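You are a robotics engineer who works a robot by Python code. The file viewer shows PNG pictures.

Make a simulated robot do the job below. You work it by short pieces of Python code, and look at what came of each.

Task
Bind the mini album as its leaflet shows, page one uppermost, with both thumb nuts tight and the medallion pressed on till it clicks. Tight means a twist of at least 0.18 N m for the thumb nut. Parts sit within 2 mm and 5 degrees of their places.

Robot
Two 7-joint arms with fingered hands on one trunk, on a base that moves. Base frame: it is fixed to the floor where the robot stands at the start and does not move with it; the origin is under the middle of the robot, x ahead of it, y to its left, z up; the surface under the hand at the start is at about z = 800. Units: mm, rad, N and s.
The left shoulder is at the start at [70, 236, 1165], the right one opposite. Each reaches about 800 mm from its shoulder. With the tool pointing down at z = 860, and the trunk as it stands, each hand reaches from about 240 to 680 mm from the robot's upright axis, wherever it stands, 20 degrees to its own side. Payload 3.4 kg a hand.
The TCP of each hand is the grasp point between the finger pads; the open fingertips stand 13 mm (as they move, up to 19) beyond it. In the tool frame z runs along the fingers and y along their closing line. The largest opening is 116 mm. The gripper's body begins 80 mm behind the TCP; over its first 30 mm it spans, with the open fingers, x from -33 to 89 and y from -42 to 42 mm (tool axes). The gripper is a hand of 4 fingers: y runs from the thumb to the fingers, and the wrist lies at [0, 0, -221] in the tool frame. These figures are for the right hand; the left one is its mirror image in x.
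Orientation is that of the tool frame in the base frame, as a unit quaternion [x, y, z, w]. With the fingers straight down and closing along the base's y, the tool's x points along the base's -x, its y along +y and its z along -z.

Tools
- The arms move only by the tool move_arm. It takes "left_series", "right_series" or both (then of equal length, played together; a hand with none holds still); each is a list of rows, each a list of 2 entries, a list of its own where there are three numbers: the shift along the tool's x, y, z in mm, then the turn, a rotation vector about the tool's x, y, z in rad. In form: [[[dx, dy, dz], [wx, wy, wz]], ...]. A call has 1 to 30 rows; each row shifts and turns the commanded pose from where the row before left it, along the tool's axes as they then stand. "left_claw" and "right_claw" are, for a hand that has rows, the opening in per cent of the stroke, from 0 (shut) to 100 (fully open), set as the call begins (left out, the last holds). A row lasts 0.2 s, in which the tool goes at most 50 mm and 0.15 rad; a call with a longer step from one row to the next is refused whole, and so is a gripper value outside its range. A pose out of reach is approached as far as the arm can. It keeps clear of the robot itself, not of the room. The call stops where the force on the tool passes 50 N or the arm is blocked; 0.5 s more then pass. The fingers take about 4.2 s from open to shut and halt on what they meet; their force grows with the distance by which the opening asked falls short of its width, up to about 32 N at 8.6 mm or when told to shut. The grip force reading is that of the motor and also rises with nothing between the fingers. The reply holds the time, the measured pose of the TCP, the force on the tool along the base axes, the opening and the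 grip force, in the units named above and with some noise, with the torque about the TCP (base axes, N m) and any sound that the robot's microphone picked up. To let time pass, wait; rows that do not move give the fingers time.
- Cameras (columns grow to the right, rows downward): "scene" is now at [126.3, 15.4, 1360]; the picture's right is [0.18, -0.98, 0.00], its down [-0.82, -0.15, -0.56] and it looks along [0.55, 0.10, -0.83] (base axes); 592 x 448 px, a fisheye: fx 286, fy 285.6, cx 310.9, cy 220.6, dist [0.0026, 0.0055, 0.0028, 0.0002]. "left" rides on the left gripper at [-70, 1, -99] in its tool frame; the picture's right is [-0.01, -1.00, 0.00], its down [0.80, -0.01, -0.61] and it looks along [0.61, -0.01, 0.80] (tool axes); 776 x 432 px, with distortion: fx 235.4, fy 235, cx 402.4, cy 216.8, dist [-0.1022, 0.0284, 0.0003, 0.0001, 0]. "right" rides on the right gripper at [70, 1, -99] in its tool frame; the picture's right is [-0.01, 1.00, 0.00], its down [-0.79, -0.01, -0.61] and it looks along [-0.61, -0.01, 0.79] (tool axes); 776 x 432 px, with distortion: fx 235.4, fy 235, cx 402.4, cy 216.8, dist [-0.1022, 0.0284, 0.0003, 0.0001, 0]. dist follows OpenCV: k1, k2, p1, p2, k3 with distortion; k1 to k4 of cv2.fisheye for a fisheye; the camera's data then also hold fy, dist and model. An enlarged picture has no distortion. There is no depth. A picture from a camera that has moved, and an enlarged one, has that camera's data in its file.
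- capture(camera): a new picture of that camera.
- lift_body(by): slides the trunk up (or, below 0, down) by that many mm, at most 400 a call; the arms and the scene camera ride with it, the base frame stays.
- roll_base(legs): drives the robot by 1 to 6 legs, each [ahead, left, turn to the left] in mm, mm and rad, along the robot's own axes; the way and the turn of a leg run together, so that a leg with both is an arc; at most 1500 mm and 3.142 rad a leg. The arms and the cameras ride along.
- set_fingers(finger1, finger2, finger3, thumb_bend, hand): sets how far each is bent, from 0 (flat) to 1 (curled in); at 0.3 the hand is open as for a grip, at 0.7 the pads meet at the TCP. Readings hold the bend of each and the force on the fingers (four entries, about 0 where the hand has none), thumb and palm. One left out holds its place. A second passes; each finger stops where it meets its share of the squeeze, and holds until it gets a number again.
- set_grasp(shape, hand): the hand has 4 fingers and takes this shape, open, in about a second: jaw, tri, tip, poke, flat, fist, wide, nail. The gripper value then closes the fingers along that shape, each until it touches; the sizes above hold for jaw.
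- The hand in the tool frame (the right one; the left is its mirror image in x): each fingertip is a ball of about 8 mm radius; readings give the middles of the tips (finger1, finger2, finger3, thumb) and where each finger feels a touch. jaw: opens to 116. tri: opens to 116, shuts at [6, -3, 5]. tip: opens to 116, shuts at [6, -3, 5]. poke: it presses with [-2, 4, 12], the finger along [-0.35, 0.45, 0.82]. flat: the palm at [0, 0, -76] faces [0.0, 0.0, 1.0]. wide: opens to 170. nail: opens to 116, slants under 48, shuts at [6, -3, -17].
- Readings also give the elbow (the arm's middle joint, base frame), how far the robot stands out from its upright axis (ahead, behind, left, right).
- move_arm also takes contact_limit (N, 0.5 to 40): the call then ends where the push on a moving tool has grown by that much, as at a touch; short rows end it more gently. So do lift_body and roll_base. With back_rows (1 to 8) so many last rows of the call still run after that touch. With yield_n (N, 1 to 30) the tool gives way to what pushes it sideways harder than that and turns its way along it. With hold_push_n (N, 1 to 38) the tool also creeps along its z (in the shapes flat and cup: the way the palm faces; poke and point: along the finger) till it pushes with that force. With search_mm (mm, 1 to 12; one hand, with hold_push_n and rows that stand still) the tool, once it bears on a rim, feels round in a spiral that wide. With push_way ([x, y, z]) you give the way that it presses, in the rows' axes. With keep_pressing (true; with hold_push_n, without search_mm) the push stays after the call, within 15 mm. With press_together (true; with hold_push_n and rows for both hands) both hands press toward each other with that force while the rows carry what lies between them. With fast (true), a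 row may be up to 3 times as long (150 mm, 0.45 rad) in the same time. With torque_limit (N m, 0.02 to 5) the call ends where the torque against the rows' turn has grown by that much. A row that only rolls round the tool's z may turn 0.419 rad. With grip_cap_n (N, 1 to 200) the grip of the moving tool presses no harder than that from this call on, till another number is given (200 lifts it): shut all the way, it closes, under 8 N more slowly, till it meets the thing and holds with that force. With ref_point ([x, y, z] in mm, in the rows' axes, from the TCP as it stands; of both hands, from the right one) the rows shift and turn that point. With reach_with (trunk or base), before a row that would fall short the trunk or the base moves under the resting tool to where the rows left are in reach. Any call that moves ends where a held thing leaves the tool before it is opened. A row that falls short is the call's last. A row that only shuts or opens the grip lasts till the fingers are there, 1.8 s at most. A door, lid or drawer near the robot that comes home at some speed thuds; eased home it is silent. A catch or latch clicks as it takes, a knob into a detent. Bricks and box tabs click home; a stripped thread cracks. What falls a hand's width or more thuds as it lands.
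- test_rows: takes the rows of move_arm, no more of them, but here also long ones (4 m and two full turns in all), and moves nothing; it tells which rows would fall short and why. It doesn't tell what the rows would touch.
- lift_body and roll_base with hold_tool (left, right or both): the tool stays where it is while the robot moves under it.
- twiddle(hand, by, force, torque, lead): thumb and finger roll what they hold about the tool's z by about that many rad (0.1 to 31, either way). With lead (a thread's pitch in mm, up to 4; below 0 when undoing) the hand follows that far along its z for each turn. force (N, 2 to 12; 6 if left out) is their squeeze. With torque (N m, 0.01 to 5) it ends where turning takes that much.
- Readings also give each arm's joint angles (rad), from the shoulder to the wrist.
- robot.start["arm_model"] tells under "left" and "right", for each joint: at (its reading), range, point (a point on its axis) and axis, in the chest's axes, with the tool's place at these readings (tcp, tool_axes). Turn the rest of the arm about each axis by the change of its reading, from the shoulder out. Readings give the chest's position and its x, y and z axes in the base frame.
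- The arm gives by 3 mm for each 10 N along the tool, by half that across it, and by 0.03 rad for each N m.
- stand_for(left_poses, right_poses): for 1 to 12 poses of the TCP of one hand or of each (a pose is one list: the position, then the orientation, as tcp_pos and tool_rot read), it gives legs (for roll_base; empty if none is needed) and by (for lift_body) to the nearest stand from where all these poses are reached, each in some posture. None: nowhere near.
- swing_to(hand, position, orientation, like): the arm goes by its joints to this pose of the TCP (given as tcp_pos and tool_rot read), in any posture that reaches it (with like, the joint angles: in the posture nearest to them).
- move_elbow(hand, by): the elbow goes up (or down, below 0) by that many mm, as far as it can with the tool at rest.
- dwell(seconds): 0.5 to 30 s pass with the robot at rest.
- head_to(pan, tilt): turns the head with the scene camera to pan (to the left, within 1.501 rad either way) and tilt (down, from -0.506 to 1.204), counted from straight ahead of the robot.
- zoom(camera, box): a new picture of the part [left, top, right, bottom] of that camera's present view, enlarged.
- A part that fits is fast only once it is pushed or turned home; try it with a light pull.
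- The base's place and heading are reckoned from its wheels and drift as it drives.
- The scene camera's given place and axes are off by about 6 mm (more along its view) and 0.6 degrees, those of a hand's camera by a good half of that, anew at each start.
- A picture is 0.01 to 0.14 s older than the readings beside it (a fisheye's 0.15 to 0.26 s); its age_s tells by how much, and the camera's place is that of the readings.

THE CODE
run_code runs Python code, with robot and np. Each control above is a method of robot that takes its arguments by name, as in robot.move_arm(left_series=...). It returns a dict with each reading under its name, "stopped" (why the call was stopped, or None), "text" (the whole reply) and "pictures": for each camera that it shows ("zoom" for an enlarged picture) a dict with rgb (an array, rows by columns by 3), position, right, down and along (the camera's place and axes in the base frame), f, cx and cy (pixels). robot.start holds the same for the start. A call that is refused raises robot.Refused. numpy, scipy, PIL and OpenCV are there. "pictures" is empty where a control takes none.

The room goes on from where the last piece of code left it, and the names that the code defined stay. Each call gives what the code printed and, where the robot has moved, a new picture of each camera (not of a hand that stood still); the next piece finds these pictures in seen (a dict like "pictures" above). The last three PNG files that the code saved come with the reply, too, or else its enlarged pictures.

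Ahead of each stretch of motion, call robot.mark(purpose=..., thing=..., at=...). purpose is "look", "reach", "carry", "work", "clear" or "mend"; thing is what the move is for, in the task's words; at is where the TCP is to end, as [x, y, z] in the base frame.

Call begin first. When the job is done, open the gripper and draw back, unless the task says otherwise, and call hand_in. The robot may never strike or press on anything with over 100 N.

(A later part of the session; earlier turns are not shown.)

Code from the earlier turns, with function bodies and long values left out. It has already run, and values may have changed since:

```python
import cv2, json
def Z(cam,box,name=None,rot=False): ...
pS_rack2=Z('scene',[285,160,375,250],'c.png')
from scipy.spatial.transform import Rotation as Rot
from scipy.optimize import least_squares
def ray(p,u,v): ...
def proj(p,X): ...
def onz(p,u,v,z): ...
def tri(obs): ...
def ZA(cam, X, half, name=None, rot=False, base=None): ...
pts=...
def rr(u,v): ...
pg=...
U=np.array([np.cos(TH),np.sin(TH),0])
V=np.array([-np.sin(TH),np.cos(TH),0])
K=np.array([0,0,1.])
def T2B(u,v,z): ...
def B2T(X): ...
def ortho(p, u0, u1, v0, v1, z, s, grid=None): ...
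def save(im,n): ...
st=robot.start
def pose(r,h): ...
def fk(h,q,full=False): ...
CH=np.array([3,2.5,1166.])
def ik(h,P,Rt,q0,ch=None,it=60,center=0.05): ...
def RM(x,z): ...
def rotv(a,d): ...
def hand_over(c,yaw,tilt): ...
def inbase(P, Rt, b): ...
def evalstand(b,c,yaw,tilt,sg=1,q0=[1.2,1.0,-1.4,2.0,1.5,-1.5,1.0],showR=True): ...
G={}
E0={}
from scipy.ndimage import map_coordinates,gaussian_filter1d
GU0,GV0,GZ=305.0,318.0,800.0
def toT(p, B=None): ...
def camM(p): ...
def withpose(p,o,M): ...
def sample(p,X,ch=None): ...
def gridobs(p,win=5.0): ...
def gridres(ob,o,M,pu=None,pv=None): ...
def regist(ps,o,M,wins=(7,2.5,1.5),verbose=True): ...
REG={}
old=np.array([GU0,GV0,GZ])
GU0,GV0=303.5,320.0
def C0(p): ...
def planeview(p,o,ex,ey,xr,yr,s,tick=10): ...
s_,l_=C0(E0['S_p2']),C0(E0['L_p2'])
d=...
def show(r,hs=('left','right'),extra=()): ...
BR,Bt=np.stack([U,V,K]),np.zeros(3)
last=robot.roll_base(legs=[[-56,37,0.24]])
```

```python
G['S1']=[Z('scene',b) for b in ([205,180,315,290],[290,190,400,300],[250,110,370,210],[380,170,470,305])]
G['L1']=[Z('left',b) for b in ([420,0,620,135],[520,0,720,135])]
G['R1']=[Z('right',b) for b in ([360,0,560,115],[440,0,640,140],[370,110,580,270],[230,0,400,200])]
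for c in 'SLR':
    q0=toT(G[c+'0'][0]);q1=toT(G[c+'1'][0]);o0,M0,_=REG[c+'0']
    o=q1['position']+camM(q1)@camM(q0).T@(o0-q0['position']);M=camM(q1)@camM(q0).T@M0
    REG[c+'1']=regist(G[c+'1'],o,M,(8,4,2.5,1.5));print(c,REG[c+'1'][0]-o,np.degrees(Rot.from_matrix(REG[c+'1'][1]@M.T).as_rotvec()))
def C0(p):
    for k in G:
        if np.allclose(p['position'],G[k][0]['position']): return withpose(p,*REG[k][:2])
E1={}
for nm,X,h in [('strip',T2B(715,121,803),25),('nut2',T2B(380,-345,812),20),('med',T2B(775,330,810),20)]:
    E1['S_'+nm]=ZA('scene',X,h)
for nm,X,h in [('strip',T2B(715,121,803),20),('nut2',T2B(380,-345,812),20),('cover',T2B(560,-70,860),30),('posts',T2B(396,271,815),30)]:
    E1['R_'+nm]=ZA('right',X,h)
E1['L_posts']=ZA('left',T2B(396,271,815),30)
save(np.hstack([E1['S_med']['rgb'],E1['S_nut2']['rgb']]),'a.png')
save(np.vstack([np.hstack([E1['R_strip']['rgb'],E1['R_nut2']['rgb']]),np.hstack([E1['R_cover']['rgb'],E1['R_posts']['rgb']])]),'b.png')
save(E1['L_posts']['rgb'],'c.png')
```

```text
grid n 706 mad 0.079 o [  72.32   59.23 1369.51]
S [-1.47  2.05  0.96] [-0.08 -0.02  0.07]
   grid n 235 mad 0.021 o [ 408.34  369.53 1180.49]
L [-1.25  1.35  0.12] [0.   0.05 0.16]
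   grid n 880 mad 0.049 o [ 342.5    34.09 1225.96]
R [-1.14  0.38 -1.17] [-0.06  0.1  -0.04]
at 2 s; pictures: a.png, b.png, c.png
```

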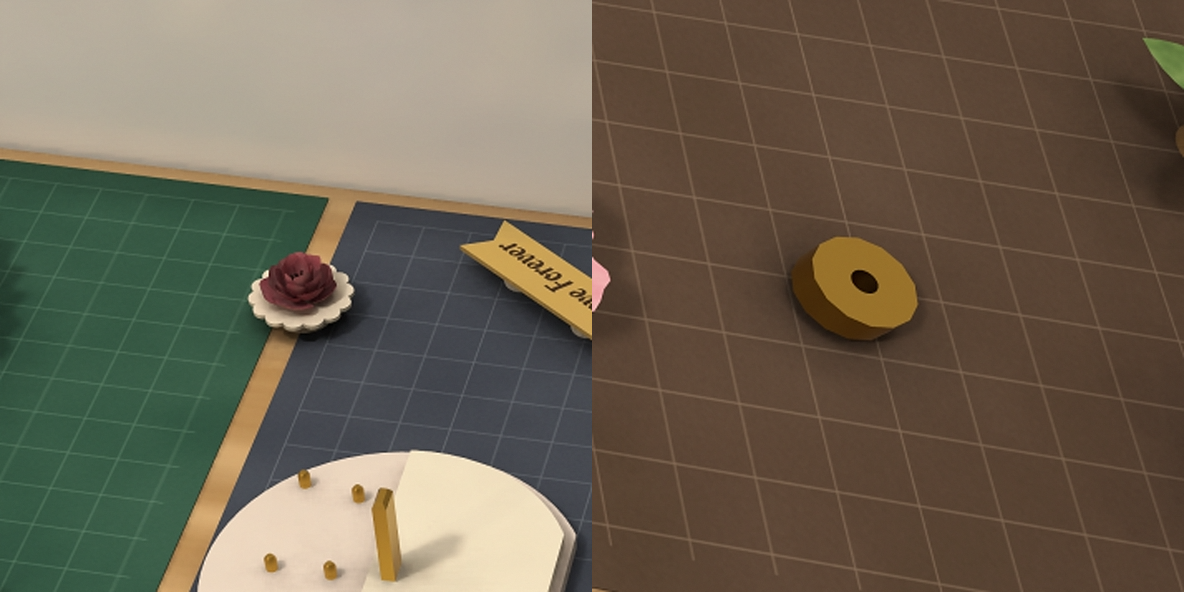

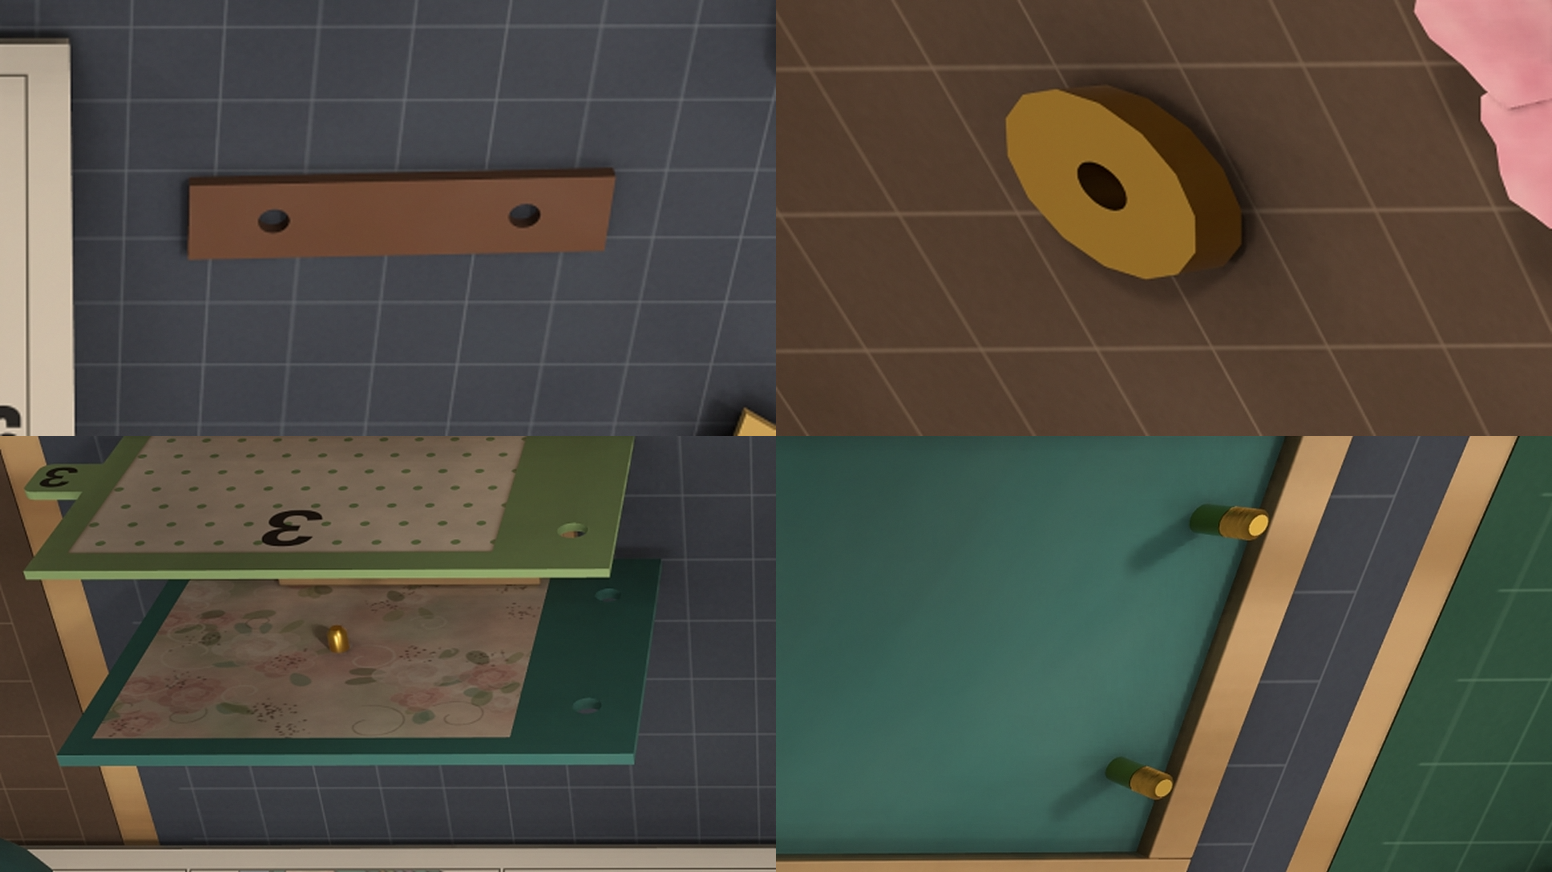

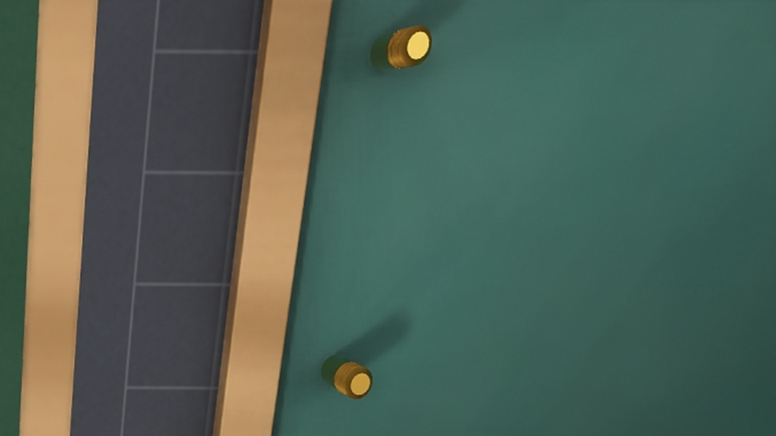

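```python
from scipy.spatial.transform import Slerp
postF,e1=tri([(C0(E0['S_postF']),285.5,268.5),(C0(E0['L_posts']),342.8,110),(C0(E1['L_posts']),418,44),(C0(E1['R_posts']),1163-776,787.5-436)])
postN,e2=tri([(C0(E0['S_postF']),236.5,458.5),(C0(E0['L_posts']),425.3,383.5),(C0(E1['L_posts']),360.3,384),(C0(E1['R_posts']),1258.5-776,524-436)])
print(postF,e1,postN,e2)
nut2,e=tri([(C0(E1['S_nut2']),864.5-592,281.5),(C0(E1['R_nut2']),1101.5-776,186)]);print('nut2',nut2,e)
sh1,e=tri([(C0(E0['S_strip']),814-592,309.5),(C0(E1['R_strip']),524.5,215.5)]);print('strip hole L',sh1,e)
sh2,e=tri([(C0(E0['S_strip']),970.5-592,300.5),(C0(E1['R_strip']),273.5,220.5)]);print('strip hole R',sh2,e)
for uv in [(189,185),(188,259),(615,175),(605,250)]: print(onz(C0(E1['R_strip']),*uv,803))
print('med',tri([(C0(E1['S_med']),300.5,296),(C0(E0['R_med']),423,229)]))
print('cover',[tri([(C0(pS_rack2),*a),(C0(E1['R_cover']),*b)]) for a,b in [((70,86),(633,764-436)),((463,71),(58,765-436))]])
Bt=np.array([-1.0,0.3,0.5])
EU,EV,EZ=np.eye(3)
def poseT(r,h):
    P,R=pose(r,h);return BR@P+Bt,BR@R
def toBase(P): return (BR.T@(np.array(P,float)-Bt))
def mark(purpose,thing,P): robot.mark(purpose=purpose,thing=thing,at=[round(float(x),1) for x in toBase(P)])
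def path(start,wps,vmax=42.,wmax=0.135,blend=0.35):
    # dense, corner-rounded path; returns positions, rotations, cumulative cost in rows
    W=[start]+list(wps);Ps=np.array([w[0] for w in W],float);Rs=Rot.from_matrix(np.array([w[1] for w in W]))
    c=[max(np.linalg.norm(Ps[i+1]-Ps[i])/(W[i+1][2] if len(W[i+1])>2 else vmax),(Rs[i].inv()*Rs[i+1]).magnitude()/wmax,1e-3) for i in range(len(W)-1)]
    cs=np.r_[0,np.cumsum(c)];sl=Slerp(cs,Rs)
    lin=lambda s:(np.array([np.interp(s,cs,Ps[:,k]) for k in range(3)]),sl(min(max(s,0),cs[-1])))
    def mix(a,b,t): return a[0]*(1-t)+b[0]*t,a[1]*Rot.from_rotvec((a[1].inv()*b[1]).as_rotvec()*t)
    def f(s):
        for i in range(1,len(W)-1):
            d=blend*min(c[i-1],c[i])
            if abs(s-cs[i])<d:
                t=(s-cs[i]+d)/(2*d);A,B_,C=lin(cs[i]-d),lin(cs[i]),lin(cs[i]+d)
                return mix(mix(A,B_,t),mix(B_,C,t),t)
        return lin(s)
    return f,cs[-1]
def nrows(c): return int(np.ceil(c+1.6)) if c>0.25 else (2 if c>0.08 else 1)
def mkrows(start,wps,n=None,**kw):
    f,c=path(start,wps,**kw);n=n or nrows(c)
    w=np.array([min(1,(i+0.6)/2.0,(n-i-0.4)/2.0) for i in range(n)]);s=np.r_[0,np.cumsum(w)]/w.sum()*c
    Q=[f(x) for x in s];rows=[]
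    for a,b in zip(Q[:-1],Q[1:]):
        rows.append([a[1].inv().apply(b[0]-a[0]).tolist(),(a[1].inv()*b[1]).as_rotvec().tolist()])
    return rows,[(q[0],q[1].as_matrix()) for q in Q]
ZR=[[0,0,0],[0,0,0]]
def build(L=None,R=None,n=None,still=0,delay={},starts={},**kw):
    jobs={h:w for h,w in (('left',L),('right',R)) if w is not None}
    stt={h:starts.get(h) or poseT(last,h) for h in jobs}
    N=n or max(nrows(path(stt[h],w,**kw)[1])+delay.get(h,0) for h,w in jobs.items())
    out={};Q={}
    for h,w in jobs.items():
        d=delay.get(h,0);rows,q=mkrows(stt[h],w,N-d,**kw);out[h+'_series']=[ZR]*d+rows+[ZR]*still;Q[h]=[q[0]]*d+q
    return out,Q
def HO(c=(410,0,985),yaw=-55,tilt=38):
    M=rotv(EZ,yaw)@rotv(EV,tilt);return np.array(c,float),M@EV,M@EZ,M@(-EU)
hc,ha,hb,hn=HO()
RD=RM(-EV,-EZ);LD=RM(EV,-EZ)
Rho=(hc-37*ha+38*hb,RM(-ha,-hb));Lho=(hc+29*ha+3*hn,RM(ha,-hn));Lpre=(Lho[0]+65*hn,Lho[1])
print(Rho[0],Lho[0],Lpre[0])
a,Q=build(L=[Lpre],R=[((416,-111,945),RD)])
print(len(a['left_series']));print(robot.test_rows(**a)['text'])
```

```text
[423.52 273.   826.72] [0.43, 0.13, 0.08, 0.37] [367.42 272.99 827.02] [0.22, 0.06, 0.07, 0.26]
nut2 [ 379.1  -352.4   811.94] [0.03, 0.03]
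strip hole L [719.32 150.91 797.97] [0.1, 0.1]
strip hole R [719.36  94.14 799.5 ] [0.04, 0.04]
[705.77  74.22 803.  ]
[727.9   74.92 803.  ]
[703.04 168.14 803.  ]
[725.3 169.1 803. ]
med (array([778.52, 333.28, 809.73]), [0.52, 0.52])
cover [(array([565.16,  -6.11, 901.92]), [0.13, 0.13]), (array([ 562.71, -142.35,  904.82]), [0.43, 0.43])]
[ 393.11  -40.39 1014.94] [432.4   18.57 986.85] [ 403.02   60.53 1026.86]
21
every row is in reach
left fingertips at the last pose, as now bent (base frame): [[398.0, 109.0, 1076.0], [423.0, 137.0, 1076.0], [362.0, 191.0, 972.0], [337.0, 162.0, 972.0]]
right fingertips at the last pose, as now bent (base frame): [[370.0, -44.0, 940.0], [361.0, -7.0, 940.0], [489.0, 24.0, 940.0], [498.0, -13.0, 940.0]]
at 2 s; pictures: scene
```

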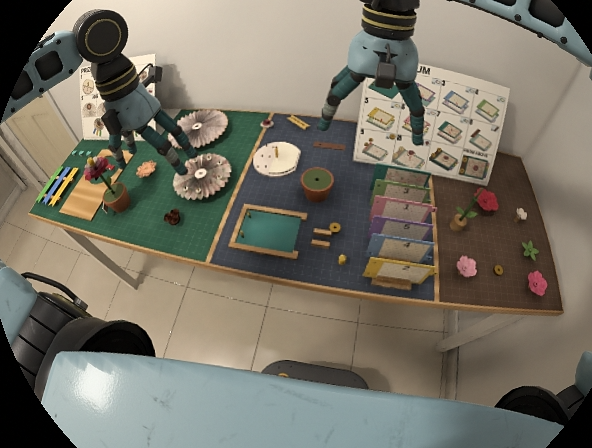

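```python
def longrows(start,wps):
    rows=[];a=start
    for b in wps:
        rows.append([(a[1].T@(np.array(b[0])-a[0])).tolist(),Rot.from_matrix(a[1].T@b[1]).as_rotvec().tolist()]);a=(np.array(b[0],float),b[1])
    return rows
Lj=(np.array([395.5,247,823]),LD)
print(robot.test_rows(left_series=longrows(poseT(last,'left'),[Lpre,Lho,(Lj[0]+[0,-60,100],LD),Lj,(Lj[0]+[0,0,100],LD),Lpre]),right_series=longrows(poseT(last,'right'),[((416,-111,945),RD),Rho,((371,-111,945),RD),((371,-111,892),RD),((371,-111,1000),RD),Rho]))['text'])
CHb=(-57.5,30.3,0.24,0)
def ikT(h,P,R,q0,b=None): return ik(h,*inbase(toBase(P),BR.T@R,b or CHb),q0)
qa=np.array(last['left_joint angles']);qb=ikT('left',*Lpre,[1.1,0.81,-1.17,2.19,1.01,-0.94,0.41]);print(qb)
for t in np.linspace(0,1,9):
    p,r,pp,_=fk('left',qa+(qb[0]-qa)*t,True);M=rotv(K,np.degrees(.24));o=np.array([-57.5,30.3,0]);print(BR@(M@(p+CH)+o),BR@(M@(pp[3]+CH)+o),BR@M@r[:,2])
```

```text
every row is in reach
left fingertips at the last pose, as now bent (base frame): [[398.0, 109.0, 1076.0], [423.0, 137.0, 1076.0], [362.0, 191.0, 972.0], [337.0, 163.0, 972.0]]
right fingertips at the last pose, as now bent (base frame): [[337.0, 75.0, 1052.0], [362.0, 104.0, 1052.0], [440.0, 35.0, 971.0], [415.0, 6.0, 971.0]]
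(array([ 1.1 ,  0.9 , -1.11,  2.28,  1.09, -0.96,  0.4 ]), np.float64(1.1861065437091937e-15), np.float64(0.22870801965573673), array([ 245.35,  436.09, 1092.93]), array([ 352.88,  159.5 , 1162.79]))
[ 336.4  370.6 1082.4] [  68.59  516.71 1298.78] [ 0.  0. -1.]
[ 347.43  394.04 1060.15] [  48.79  535.84 1264.38] [ 0.1  -0.06 -0.99]
[ 361.19  397.29 1034.35] [  40.44  548.31 1225.18] [ 0.2  -0.12 -0.97]
[ 379.16  378.96 1010.37] [  44.43  553.72 1185.13] [ 0.28 -0.2  -0.94]
[399.64 339.92 993.64] [  60.35  551.92 1148.28] [ 0.35 -0.28 -0.89]
[418.13 283.15 987.88] [  86.52  543.06 1118.28] [ 0.41 -0.36 -0.84]
[428.59 213.39 993.79] [ 120.18  527.57 1098.04] [ 0.45 -0.46 -0.77]
[ 425.17  136.74 1008.57] [ 157.88  506.11 1089.4 ] [ 0.47 -0.55 -0.69]
[ 404.02   60.23 1026.36] [ 195.85  479.53 1092.93] [ 0.45 -0.65 -0.62]
at 2 s; pictures: scene
```

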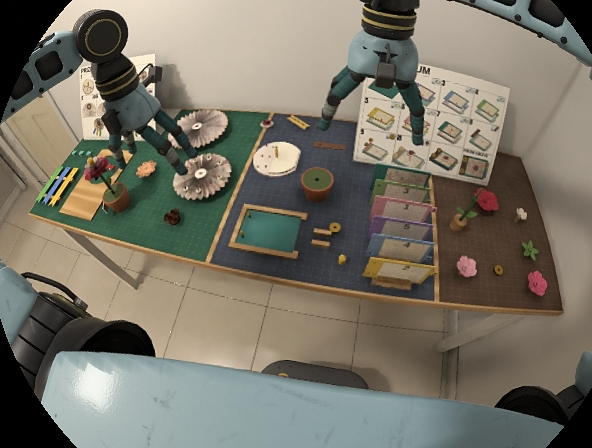

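```python
def go(L=None,R=None,lc=None,rc=None,n=None,still=0,delay={},vmax=42.,quiet=False,**kw):
    global last
    a,Q=build(L,R,n,still,delay,vmax=vmax)
    if lc is not None:a['left_claw']=lc
    if rc is not None:a['right_claw']=rc
    last=robot.move_arm(**a,**kw)
    if not quiet:
        hs=[h for h,w in (('left',L),('right',R)) if w is not None]
        show(last,hs)
        for h,w in (('left',L),('right',R)):
            if w is not None:
                P,M=poseT(last,h);print('   err',h,P-np.array(w[-1][0]),np.degrees(Rot.from_matrix(M@w[-1][1].T).as_rotvec()))
    return last
mark('reach','page 5',(416,-111,892))
go(R=[((416,-111,940),RD)],rc=20)
mark('reach','page 5',Lpre[0])
last=robot.swing_to(hand='left',position=toBase(Lpre[0]).tolist(),orientation=Rot.from_matrix(BR.T@Lpre[1]).as_quat().tolist(),like=qb[0].tolist())
show(last,extra=('right_fingertips','left_elbow','right_elbow','chest position'))
```

```text
t 5.9 stopped: None
  right T [ 415.8 -109.6  942.2] F [0.0, -0.5, 0.4] Tq [-0.01, 0.02, -0.01] w 22.9 grip 0.1 [0.0, 0.1, 0.0, 0.1, 0.0, 0.1] q [ 1.98  0.68 -2.07  1.81 -1.31  1.28  1.01]
  * right joints allow a turn about the tool's z of [2.094, -4.014]
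   err right [-0.16  1.43  2.2 ] [ 0.09  0.07 -0.16]
t 8.9 stopped: None
  left T [ 404.6   60.1 1027.6] F [-0.5, 0.2, -0.1] Tq [-0.01, 0.0, 0.04] w 115.7 grip 0.0 [0.0, 0.0, 0.0, 0.1, 0.0, 0.1] q [ 1.09  0.91 -1.08  2.29  1.09 -0.98  0.4 ]
  right T [ 415.9 -110.1  942.1] F [0.6, 0.8, 0.8] Tq [0.03, 0.02, 0.03] w 22.9 grip 0.0 [0.0, 0.0, 0.0, 0.0, 0.0, 0.0] q [ 1.98  0.68 -2.07  1.81 -1.31  1.28  1.01]
   right_fingertips [[18.9, 20.1, 4.5], [-19.1, 20.1, 5.4], [-19.4, -18.8, 4.3], [19.2, -20.1, 5.1]]
   left_elbow [77.0, 508.7, 1089.7]
   right_elbow [309.8, -280.5, 1242.3]
   chest position [-56.4, 31.7, 1163.6]
at 9 s; pictures: scene, right, left
```

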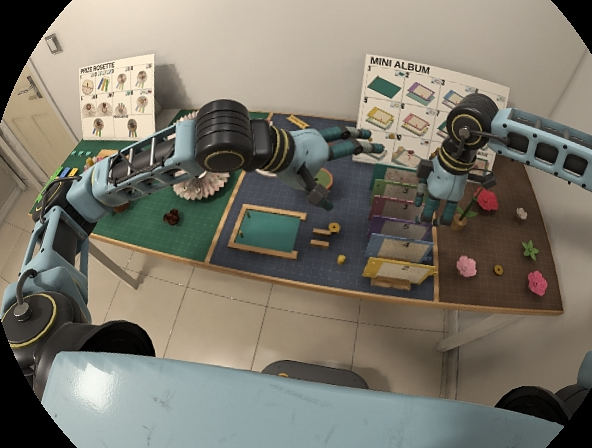

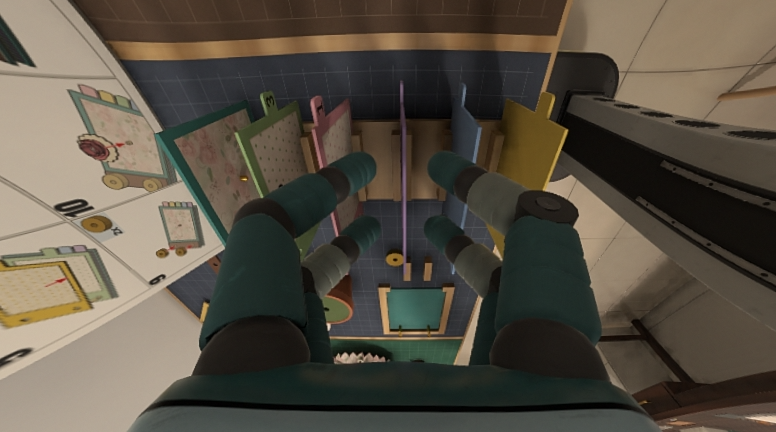

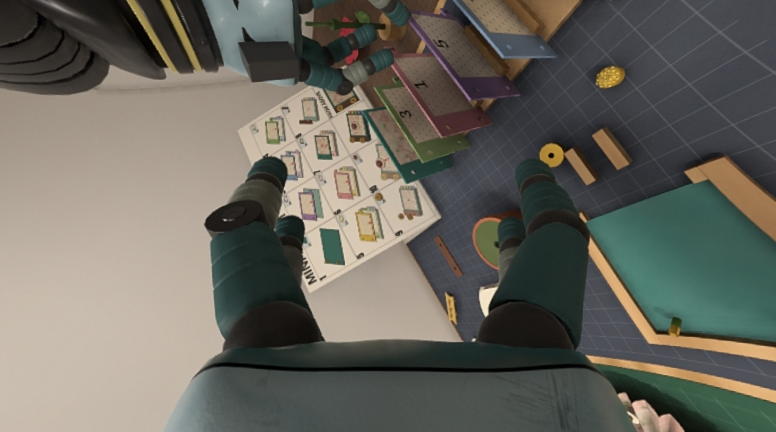

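```python
VIEWS=[]  # (hand, stand, reported pic, o, M)
for k,h,s in (('L0','left',0),('R0','right',0),('L1','left',1),('R1','right',1)): VIEWS.append((h,s,np.array(G[k][0]['position']),camM(G[k][0]),*REG[k][:2]))
STAND=1
DX={}
def setDX(h):
    v=[x for x in VIEWS if x[0]==h][-1];o=BR@v[2]+Bt;M=BR@v[3];DX[h]=(M.T@(v[4]-o),M.T@v[5])
setDX('left');setDX('right')
def predict(h,p):
    q=toT(p,(BR,Bt));M=camM(q)@DX[h][1];u_,s_,v_=np.linalg.svd(M);return q['position']+camM(q)@DX[h][0],u_@v_
def locate(h,boxes,wins=(5,2.5,1.5),keep=True):
    ps=[Z(h,b) for b in boxes];o,M=predict(h,ps[0]);o2,M2,ob=regist(ps,o,M,wins)
    print('   vs predicted',o2-o,np.degrees(Rot.from_matrix(M2@M.T).as_rotvec()))
    if keep: VIEWS.append((h,STAND,np.array(ps[0]['position']),camM(ps[0]),o2,M2))
    return o2,M2,ps
oR,MR,psR=locate('right',[[150,40,380,130],[350,40,570,130],[330,190,490,350]])
oL,ML,psL=locate('left',[[500,0,776,180],[400,130,560,300]])
def camtool(h,p,r=None):
    P,R=pose(r or last,h);return withpose(p,R.T@(p['position']-P),R.T@camM(p))
pr=camtool('right',seen['right']);print(pr['position'],camM(pr).T)
print(camtool('left',seen['left'])['position'])
def onx(p,u,v,x):
    o,d=ray(p,u,v);return o+d*(x-o[0])/d[0]
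for uv in [(357,170),(333,183),(258,218),(446,169),(470,182),(545,215)]: print(uv,onx(pr,*uv,19))
p=Z('right',[290,120,520,270],'a.png')
p=Z('scene',[385,150,485,250],'b.png')
```

```text
grid n 182 mad 0.030 o [ 414.54 -178.27 1035.55]
   vs predicted [ 0.52 -1.46 -0.22] [0.03 0.03 0.12]
   grid n 332 mad 0.035 o [ 300.07   84.93 1087.88]
   vs predicted [-1.66 -0.55 -0.7 ] [ 0.04 -0.04 -0.01]
[ 70.03   2.27 -96.92] [[-0.01  1.    0.  ]
 [-0.79 -0.01 -0.61]
 [-0.61 -0.01  0.79]]
[-70.31  -1.   -98.11]
(357, 170) [ 19.   -20.53   7.71]
(333, 183) [ 19.   -29.38  -4.97]
(258, 218) [ 19.   -51.93 -30.37]
(446, 169) [19.   22.99  7.98]
(470, 182) [19.   31.8  -5.07]
(545, 215) [ 19.    54.48 -29.77]
at 9 s; pictures: a.png, b.png
```

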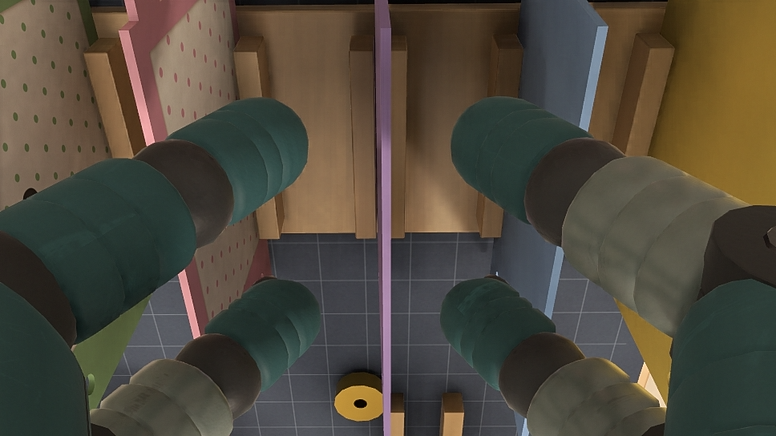

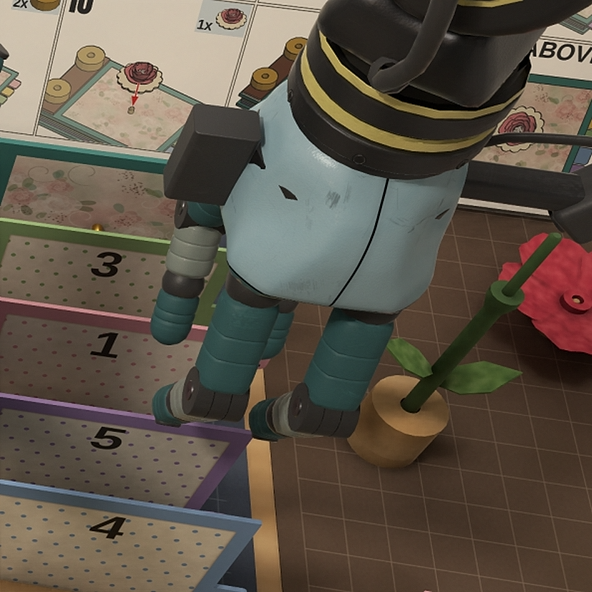

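```python
pTipR=p=Z('right',[290,120,520,270])
pTipL1=Z('left',[215,140,345,260]);pTipL2=Z('left',[460,140,590,260])
save(np.hstack([pTipL1['rgb'],pTipL2['rgb']]),'a.png')
st1={'left_tcp_pos':[241.2, 440.3, 1079.0],'left_tool_rot':[-0.118, 0.993, -0.001, -0.001],'right_tcp_pos':[390.6, 127.6, 1130.0],'right_tool_rot':[-0.119, 0.993, -0.001, -0.002]}
VIEWS=[v[:6]+pose(r,v[0]) for v,r in zip(VIEWS,[st,st,st1,st1,last,last])]
for v in VIEWS: print(v[0],v[7].T@(v[2]-v[6]),np.round((v[7].T@v[3]).T.ravel(),4).tolist())
```

```text
left [-70.91  -1.35 -97.94] [-0.0117, -1.0, 0.0011, 0.7956, -0.01, -0.6058, 0.6056, -0.0062, 0.7956]
right [ 70.29   0.51 -97.52] [-0.0099, 1.0, -0.0018, -0.7942, -0.009, -0.6077, -0.6076, -0.0045, 0.7942]
left [-71.44  -1.61 -98.86] [-0.0088, -1.0, 0.0003, 0.7953, -0.0072, -0.6061, 0.6061, -0.0051, 0.7954]
right [ 69.94   2.14 -98.41] [-0.0095, 1.0, 0.0001, -0.7936, -0.0074, -0.6084, -0.6084, -0.0059, 0.7936]
right [ 70.03   2.27 -96.92] [-0.0096, 0.9999, 0.0009, -0.7939, -0.007, -0.608, -0.608, -0.0066, 0.794]
left [-70.31  -1.   -98.11] [-0.0088, -0.9999, 0.0001, 0.7954, -0.0072, -0.606, 0.606, -0.0053, 0.7954]
at 9 s; pictures: a.png
```

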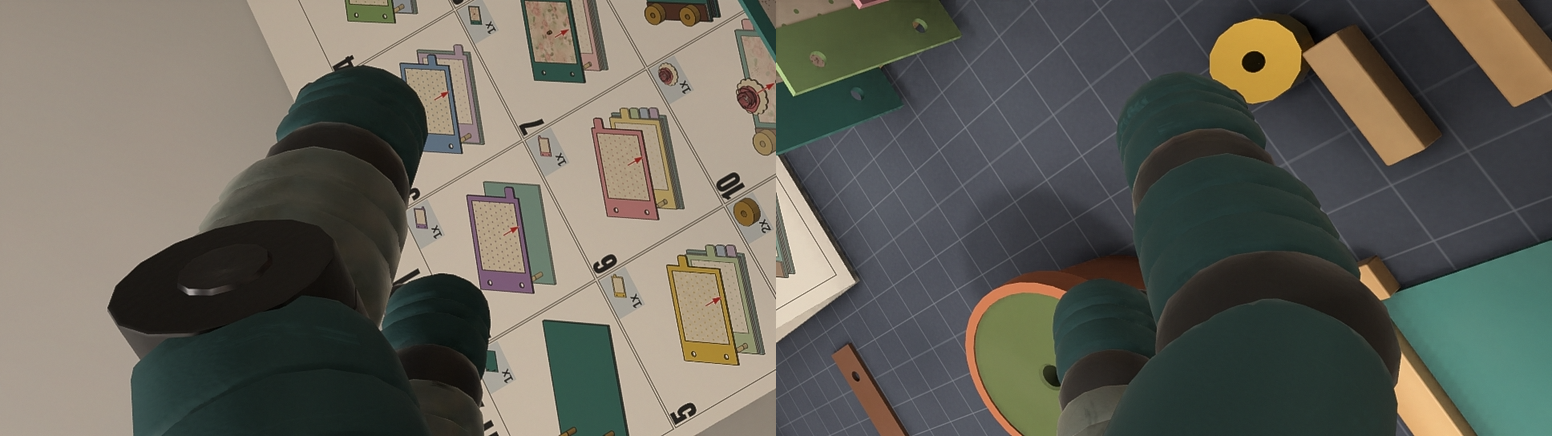

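```python
def orth(M): u_,s_,v_=np.linalg.svd(M);return u_@v_
XN={h:(np.array(o,float),orth(np.mean([v[7].T@v[3] for v in VIEWS if v[0]==h],0))) for h,o in (('left',(-70,1,-99)),('right',(70,1,-99)))}
def cray(p,u,v): o,d=ray(p,u,v);d=camM(p).T@d;return d/np.linalg.norm(d)
TIPS=[]
for c,uvs in [((19,-19.6,5),[(265,98),(296,112),(308,142)]),((19,19.6,5),[(495,97),(463,112),(451,143)]),((-19,-19.6,5),[(287,279),(310,290),(319,314)]),((-19,19.6,5),[(475,279),(450,290),(440,314)])]:
    TIPS+=[('right',np.array(c),cray(pTipR,*x)) for x in uvs]
for p,c,uvs in [(pTipL1,(-19,65.9,5.2),[(362,65),(400,78),(426,110)]),(pTipL1,(19,65.9,5.2),[(440,274),(475,284),(490,310)]),(pTipL2,(-19,-65.9,5.2),[(404,73),(359,91),(341,127)]),(pTipL2,(19,-65.9,5.2),[(327,279),(289,294),(278,322)])]:
    TIPS+=[('left',np.array(c),cray(p,*x)) for x in uvs]
rv=lambda x:Rot.from_rotvec(x).as_matrix()
B0=np.stack([U,V,K])
def calib(verbose=True):
    ns=max(v[1] for v in VIEWS)+1
    def unpack(x):
        X={h:(XN[h][0]+x[6*i:6*i+3],rv(np.radians(x[6*i+3:6*i+6]))@XN[h][1]) for i,h in enumerate(('left','right'))}
        Bs=[]
        for s in range(ns):
            y=x[16+3*s:19+3*s];dR=rv(np.radians([x[13],x[14],y[2]]));c=np.array([400,100,900.])
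            Bs.append((dR@B0,c-dR@c+np.array([y[0],y[1],x[12]])))
        return X,Bs
    def res(x):
        X,Bs=unpack(x);r=[]
        for h,s,po,pM,o,M,*_ in VIEWS:
            Rt=orth(pM)@XN[h][1].T;Pt=po-Rt@XN[h][0];Rb,tb=Bs[s]
            Ro=M@X[h][1].T;Po=o-Ro@X[h][0]
            r+=list((Rb@Pt+tb-Po)/0.5)+list(np.degrees(Rot.from_matrix(Rb@Rt@Ro.T).as_rotvec())/0.08)
        for h,c,d in TIPS:
            r.append((np.linalg.norm(np.cross(c-X[h][0],X[h][1]@d))-8-x[15])/0.5)
        return np.r_[r,x[:12]/np.tile([2,2,2,.3,.3,.3],2),x[13:15]/0.1,x[15]/0.5]
    s=least_squares(res,np.zeros(16+3*ns))
    if verbose:
        print('x',s.x);print('sd',np.sqrt(np.diag(np.linalg.inv(s.jac.T@s.jac))))
        print(s.fun[:6*len(VIEWS)].reshape(-1,6)*[.5,.5,.5,.08,.08,.08]);print(s.fun[6*len(VIEWS):6*len(VIEWS)+len(TIPS)]*.5)
    return unpack(s.x)
XT,Bs=calib();BR,Bt=Bs[STAND]
def toolFromPic(h,p):
    Rt=orth(camM(p))@XN[h][1].T;return BR@(np.array(p['position'])-Rt@XN[h][0])+Bt,BR@Rt
def predict(h,p):
    P,R=toolFromPic(h,p);return P+R@XT[h][0],R@XT[h][1]
def toolFromCam(h,o,M):
    R=M@XT[h][1].T;return o-R@XT[h][0],R
print(toolFromPic('right',seen['right']),toolFromCam('right',oR,MR),poseT(last,'right')[0])
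print(toolFromPic('left',seen['left'])[0],toolFromCam('left',oL,ML)[0],poseT(last,'left')[0])
q=withpose(pTipR,oR,MR)
for uv in [(386,27),(388,430),(602,27),(130,30)]: print(onz(q,*uv,900))
```

```text
x [-0.59 -1.35 -2.11 -0.22 -0.15  0.33 -2.8   0.02  2.92  0.24  0.01  0.01  0.58 -0.02  0.02 -0.42 -0.28 -0.2   0.12 -1.24  0.18  0.17]
sd [0.25 0.24 0.44 0.05 0.06 0.07 0.29 0.23 0.52 0.05 0.05 0.08 0.46 0.03 0.04 0.2  0.43 0.4  0.08 0.28 0.29 0.07]
[[ 0.42 -0.34 -0.04 -0.02  0.02  0.08]
 [-0.42  0.34 -0.77 -0.03  0.06 -0.01]
 [ 0.31 -1.2  -0.22 -0.02 -0.04 -0.03]
 [-0.4   0.25  0.49  0.03 -0.04  0.08]
 [-0.17  0.9   0.71  0.02  0.03 -0.05]
 [ 0.25  0.05 -0.17  0.02 -0.04  0.02]]
[-0.1   0.23  0.1  -0.27  0.01  0.05  0.25  0.04 -0.55  0.05  0.28  0.18 -0.14 -0.51 -0.34  0.28  0.02 -0.41 -0.52  0.    0.39  0.12  0.23  0.17]
(array([ 415.18, -110.2 ,  940.16]), array([[ 0., -1., -0.],
       [-1., -0., -0.],
       [ 0.,  0., -1.]])) (array([ 415.35, -111.1 ,  939.44]), array([[ 0., -1., -0.],
       [-1., -0., -0.],
       [ 0.,  0., -1.]])) [ 416.34 -110.16  942.24]
[ 403.95   60.26 1025.59] [ 403.69   60.21 1025.76] [ 404.5    60.02 1027.69]
[ 414.05 -138.91  900.  ]
[413.83 -16.43 900.  ]
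[ 370.9  -138.56  900.  ]
[ 465.44 -138.74  900.  ]
at 9 s; pictures: none, as the robot has not moved
```

```python
def poseT(r,h):
    p=r.get('pictures',{}).get(h)
    if p is None: p=robot.capture(camera=h)['pictures'][h]
    return toolFromPic(h,p)
def show(r,hs=('left','right'),extra=()):
    print('t',r.get('time_s'),'stopped:',r['stopped'])
    for h in hs:
        print(' ',h,'T',poseT(r,h)[0].round(1),'F',r[h+'_force'],'Tq',r[h+'_torque'],'w',r[h+'_width'],'grip',r[h+'_finger_force'],r[h+'_finger forces'],'q',np.round(r[h+'_joint angles'],2))
    for k in r:
        if k not in robot.start and k!='pictures' and 'joints allow' not in k: print('  *',k,r[k])
    for k in extra: print('  ',k,r[k])
def grip(h,c,n=1,**kw):
    global last
    last=robot.move_arm(**{h+'_series':[ZR]*n,h+'_claw':c},**kw);show(last,[h],extra=(h+'_fingertips',));return last
mark('reach','page 5',(416,-111,894))
go(R=[((415.5,-111,894),RD)],rc=11,vmax=16)
print(list(last['pictures']))
grip('right',0,grip_cap_n=16)
```

```text
t 10.3 stopped: None
  right T [ 417.5 -112.2  893.8] F [-0.3, 0.4, -0.5] Tq [0.01, -0.02, 0.0] w 12.3 grip 0.1 [0.0, 0.0, 0.1, 0.1, 0.1, 0.0] q [ 1.9   0.66 -2.11  1.8  -1.39  1.19  1.03]
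   err right [ 2.03 -1.2  -0.19] [-0.04 -0.18  0.13]
[]
t 11.6 stopped: None
  right T [ 417.6 -112.3  893.5] F [0.5, -0.2, 0.4] Tq [0.01, 0.01, 0.08] w 0.0 grip 16.1 [14.6, 13.9, 12.8, 0.0, 15.7, 0.0] q [ 1.9   0.67 -2.11  1.8  -1.39  1.19  1.03]
  * left_mean force [0.0, -0.13, 0.19]
  * right_mean force [0.1, -0.09, 0.13]
  * right_touch [[18.6, 1.7, 4.0], [-19.5, 2.0, 4.2], [-20.2, 0.0, 3.5], [19.0, -0.7, 3.5]]
   right_fingertips [[19.7, 7.1, 4.5], [-18.8, 6.4, 3.7], [-18.9, -6.1, 3.2], [19.1, -5.5, 4.2]]
at 12 s; pictures: scene, right
```

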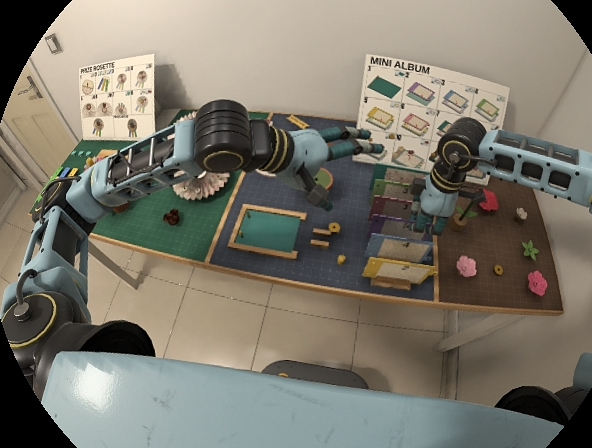

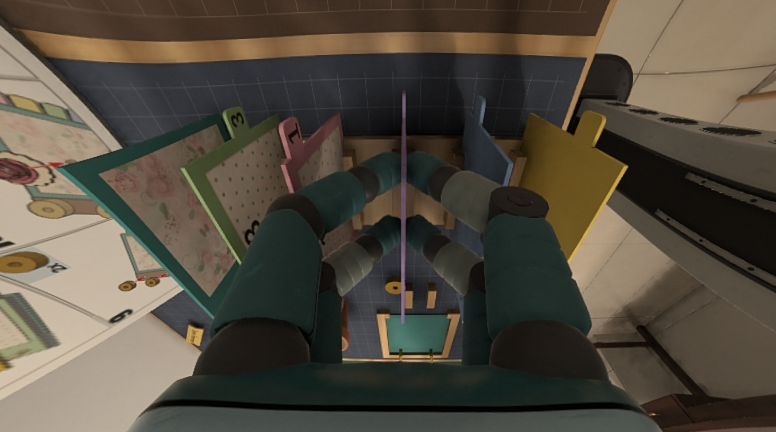

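```python
def handpts(h,P,R,w):
    t=w/116.;ch=np.array([(7,4),(19,-7),(44,-30),(30,-85)])*(1-t)+np.array([(66,5),(68,-12),(62,-42),(30,-85)])*t;rad=[8.5,9.5,12.5,12.5];S=[]
    for sx in (-19,19):
        for sy in (-1,1):
            for i in range(3):
                for f in np.linspace(0,1,6):
                    y,z=ch[i]*(1-f)+ch[i+1]*f;S.append((sx,sy*y,z,rad[i]*(1-f)+rad[i+1]*f))
    s=1 if h=='right' else -1
    S+=[(0,y,z,40) for y in(-10,10) for z in (-110,-140)]+[(0,0,-180,42),(0,0,-221,55),(s*75,0,-108,24),(-s*42,0,-105,20)]
    S=np.array(S);return np.c_[S[:,:3]@R.T+P,S[:,3]]
def pagepts(P,R):
    g=np.array([(x,0,z) for x in np.linspace(-104,42,30) for z in np.linspace(-8,90,20)]);return np.c_[g@R.T+P,np.full(len(g),1.5)]
def gap(A,B): return (np.linalg.norm(A[:,None,:3]-B[None,:,:3],axis=2)-A[:,None,3]-B[None,:,3]).min()
Rho=(hc-38*ha+40*hb,RM(-ha,-hb))
P,_=poseT(last,'right')
wp=[(P+[0,0,24],RD,14),((P[0],P[1],1025),RD,35),Rho]
a,Q=build(R=wp)
Lp=handpts('left',*poseT(last,'left'),116)
gs=[(round(gap(Lp,pagepts(*q))),round(gap(Lp,handpts('right',*q,0))),round(pagepts(*q)[:,2].min()),round(np.degrees(Rot.from_matrix(q[1]@RD.T).magnitude()))) for q in Q['right']];print(gs)
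print('approach',[round(gap(handpts('left',Lho[0]+d*hn,Lho[1],110),handpts('right',*Rho,0)),1) for d in range(0,70,10)])
if min(min(g[:2]) for g in gs)>8:
    mark('carry','page 5',Rho[0]);go(R=wp)
```

```text
[(112, 68, 803, 0), (110, 69, 808, 0), (104, 73, 819, 0), (95, 63, 842, 0), (91, 55, 877, 0), (59, 60, 911, 0), (38, 68, 930, 4), (33, 69, 932, 11), (35, 67, 932, 18), (34, 57, 932, 26), (35, 47, 933, 34), (38, 38, 935, 42), (43, 29, 937, 50), (49, 22, 941, 57), (53, 16, 944, 64), (54, 14, 946, 66)]
approach [np.float64(5.3), np.float64(6.0), np.float64(6.6), np.float64(7.4), np.float64(8.2), np.float64(9.1), np.float64(12.0)]
t 15.0 stopped: None
  right T [ 391.4  -41.1 1017.1] F [0.5, 0.0, -0.3] Tq [-0.05, 0.02, -0.02] w 0.0 grip 16.4 [15.2, 14.3, 14.2, 0.0, 15.3, 0.0] q [ 1.92  0.7  -1.96  1.56 -0.63  1.34  1.62]
  * right_touch [[18.9, 1.1, 3.5], [-17.9, 1.1, 4.1], [-19.2, -1.5, 4.6], [18.7, -0.5, 4.0]]
   err right [-1.58  0.86  0.6 ] [0.03 0.12 0.04]
at 15 s; pictures: scene, right
```

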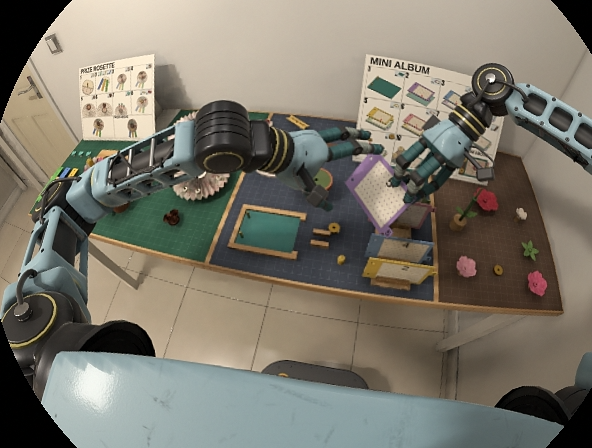

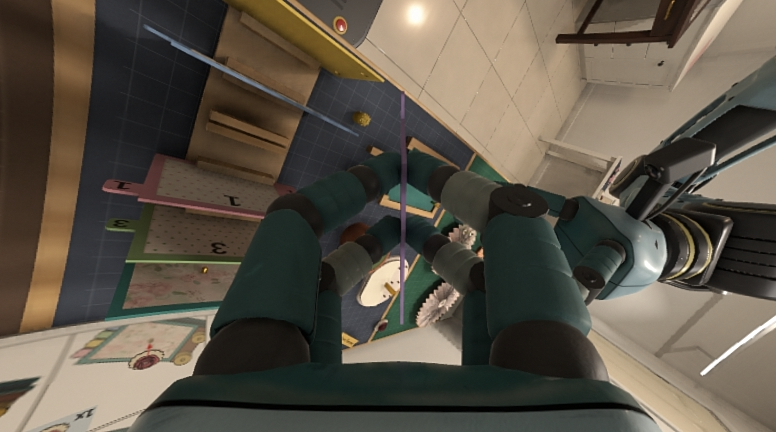

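```python
def TP(h,p): return withpose(p,*predict(h,p))
def pageFromR():
    P,R=poseT(last,'right');a=-R[:,0];b=-R[:,2];n=np.cross(b,a)
    return P+93.3*a-39.5*b+1.1*n,np.stack([a,b,-n],1)   # columns: a, b, -n (right-handed)
pgP,pgR=pageFromR();print(np.linalg.det(pgR))
full=robot.capture(camera='left')['pictures']['left']
pz=TP('left',Z('left',[290,10,520,235]))
pz2=TP('left',Z('left',[300,120,510,235]))
save(np.vstack([full['rgb'],pz2['rgb']]),'a.png')
save(planeview(pz,pgP,-pgR[:,0],-pgR[:,1],(-20,140),(-55,55),7),'b.png')
```

```text
0.9999999999999996
at 15 s; pictures: a.png, b.png
```

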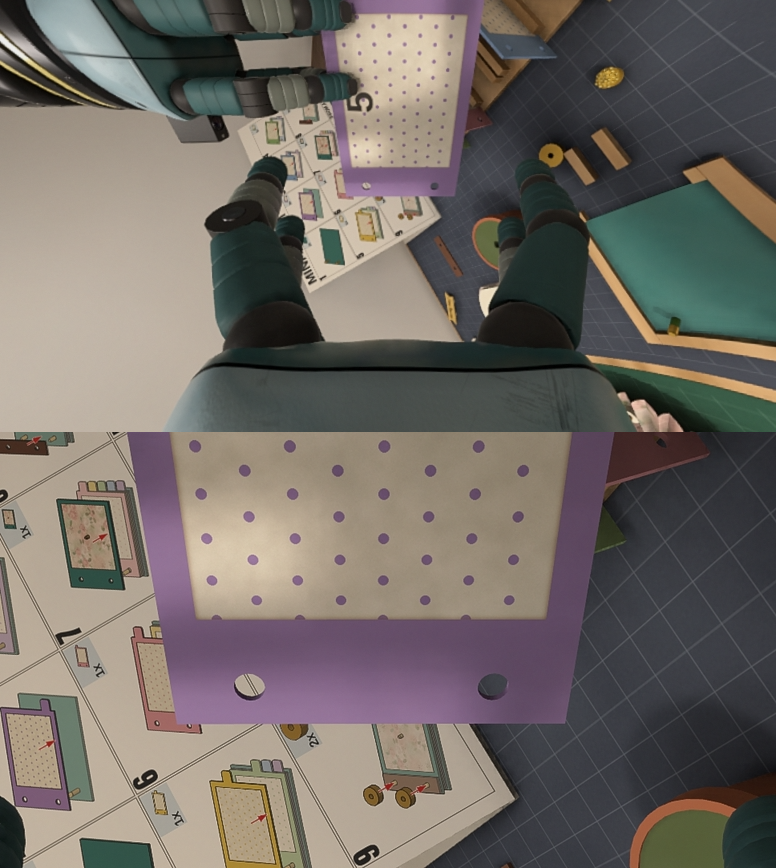

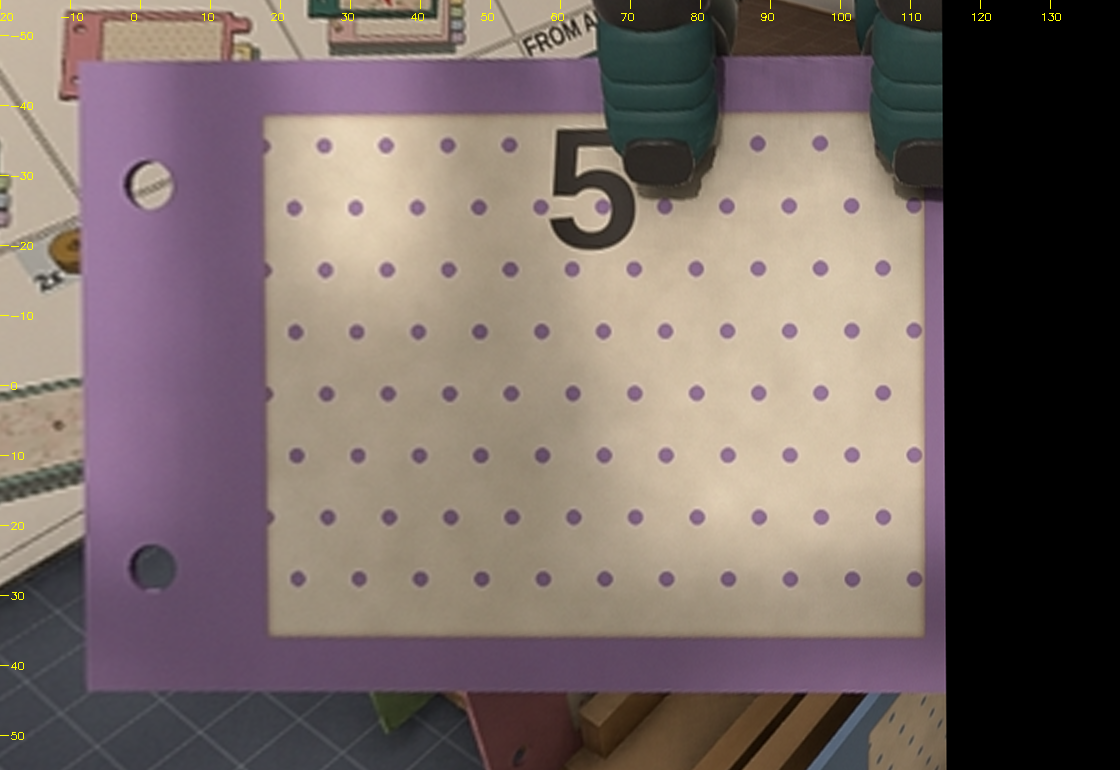

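```python
def pagemodel(W=46,A0=10,A1=-120,pw=38,p0=-17,p1=-113,hr=3.5):
    E=[] # x,y,nx,ny,tag
    for x in np.arange(A1+3,A0-1,2.): E+=[(x,W,0,1,0),(x,-W,0,-1,1)]
    for y in np.arange(-W+2,W-1,2.): E+=[(A0,y,1,0,2)]
    for x in np.arange(p1+2,p0-1,2.): E+=[(x,pw,0,1,3),(x,-pw,0,-1,4)]
    for y in np.arange(-pw+2,pw-1,2.): E+=[(p0,y,1,0,5),(p1,y,-1,0,6)]
    for t in np.linspace(0,2*np.pi,24,endpoint=False):
        for k,s in enumerate((1,-1)): E+=[(hr*np.cos(t),s*28+hr*np.sin(t),np.cos(t),np.sin(t),7+k)]
    return np.array(E)
def edgeobs(p,E,P,R,win,thr=5):
    st_=min(0.1,win/10);ds=np.arange(-win,win+1e-6,st_);al=np.array([-.4,0,.4])
    C=P+E[:,:2]@R[:,:2].T;N=E[:,2:4]@R[:,:2].T;Tn=np.cross(N,R[:,2])
    X=C[:,None,None]+ds[None,:,None,None]*N[:,None,None]+al[None,None,:,None]*Tn[:,None,None]
    val,ok=sample(p,X);ok=ok.all((1,2))
    g=np.linalg.norm(gaussian_filter1d(val.mean(2),0.12/st_,axis=1,order=1,mode='nearest'),axis=2)/st_*0.25
    out=[]
    for k in np.where(ok)[0]:
        m=g[k].argmax()
        if m<2 or m>len(ds)-3 or g[k,m]<thr: continue
        d=ds[m]+st_*0.5*(g[k,m-1]-g[k,m+1])/(g[k,m-1]-2*g[k,m]+g[k,m+1]-1e-9)
        x=C[k]+d*N[k]-p['position'];out.append((*p['position'],*(x/np.linalg.norm(x)),k))
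    return out
def edgeres(ob,E,P,R):
    o=(ob[:,:3]-P)@R;d=ob[:,3:6]@R;X=o-d*(o[:,2]/d[:,2])[:,None];e=E[ob[:,6].astype(int)]
    return ((X[:,:2]-e[:,:2])*e[:,2:4]).sum(1)
def fitflat(ps,E,P,R,wins=(3.5,2,1,0.5),verbose=True,tiltw=0.01):
    for win in wins:
        ob=np.array(sum([edgeobs(p,E,P,R,win) for p in ps],[]))
        s=least_squares(lambda x:np.r_[edgeres(ob,E,P+R@x[:3],R@rv(x[3:]/60)),x*np.array([.01,.01,.01,tiltw,tiltw,.01])],np.zeros(6),loss='soft_l1' if win>1.5 else 'cauchy',f_scale=0.08)
        P=P+R@s.x[:3];R=R@rv(s.x[3:]/60)
    r=edgeres(ob,E,P,R);tg=E[ob[:,6].astype(int),4]
    if verbose: print('   fit n',len(r),'mad %.3f'%np.median(np.abs(r)),{int(t):(int((tg==t).sum()),round(float(np.median(r[tg==t])),2)) for t in np.unique(tg)})
    return P,R
EP=pagemodel()
P1,R1=fitflat([pz,pz2],EP,pgP,pgR)
print((P1-pgP)@pgR,np.degrees(Rot.from_matrix(pgR.T@R1).as_rotvec()))
ps_=Z('scene',[335,145,430,240]);
oS,MS,_=regist([Z('scene',b) for b in ([205,180,315,290],[290,190,400,300],[380,220,470,305])],*REG['S1'][:2],(2.5,1.5))
ps_=withpose(ps_,oS,MS)
P2,R2=fitflat([pz,pz2,ps_],EP,P1,R1)
print((P2-pgP)@pgR,np.degrees(Rot.from_matrix(pgR.T@R2).as_rotvec()))
save(planeview(ps_,P1,-R1[:,0],-R1[:,1],(-20,140),(-55,55),6),'b.png')
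def locate(h,boxes,wins=(5,2.5,1.5),keep=True):
    ps=[Z(h,b) for b in boxes];o,M=predict(h,ps[0]);o2,M2,ob=regist(ps,o,M,wins)
    print('   tool vs predicted',toolFromCam(h,o2,M2)[0]-toolFromCam(h,o,M)[0],np.degrees(Rot.from_matrix(M2@M.T).as_rotvec()))
    if keep: VIEWS.append((h,STAND,np.array(ps[0]['position']),camM(ps[0]),o2,M2))
    return o2,M2,[withpose(p,o2,M2) for p in ps]
oR,MR,psR=locate('right',[[60,0,400,200],[300,170,500,340]])
oL,ML,psL=locate('left',[[500,0,776,180],[400,130,560,300]],keep=False)
```

```text
fit n 590 mad 0.057 {0: (79, 0.03), 1: (93, 0.05), 2: (89, 0.03), 3: (63, -0.03), 4: (65, -0.05), 5: (73, -0.09), 6: (32, -0.04), 7: (48, 0.0), 8: (48, -0.01)}
[0.76 1.13 3.61] [-0.87 -0.76 -0.17]
   grid n 287 mad 0.016 o [  74.35   56.14 1369.59]
   fit n 890 mad 0.119 {0: (117, 0.1), 1: (111, 0.06), 2: (131, 0.04), 3: (103, -0.03), 4: (112, 0.24), 5: (109, 0.06), 6: (66, 0.12), 7: (72, -0.02), 8: (69, -0.1)}
[0.8  1.19 4.06] [-1.26  0.06 -0.37]
   grid n 190 mad 0.040 o [ 371.12 -128.53 1093.98]
   tool vs predicted [ 0.77 -1.17  0.27] [-0.21 -0.23  0.4 ]
   grid n 314 mad 0.032 o [ 299.53   85.02 1088.11]
   tool vs predicted [-0.68  0.15  0.39] [-0.01  0.04 -0.01]
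at 15 s; pictures: b.png
```

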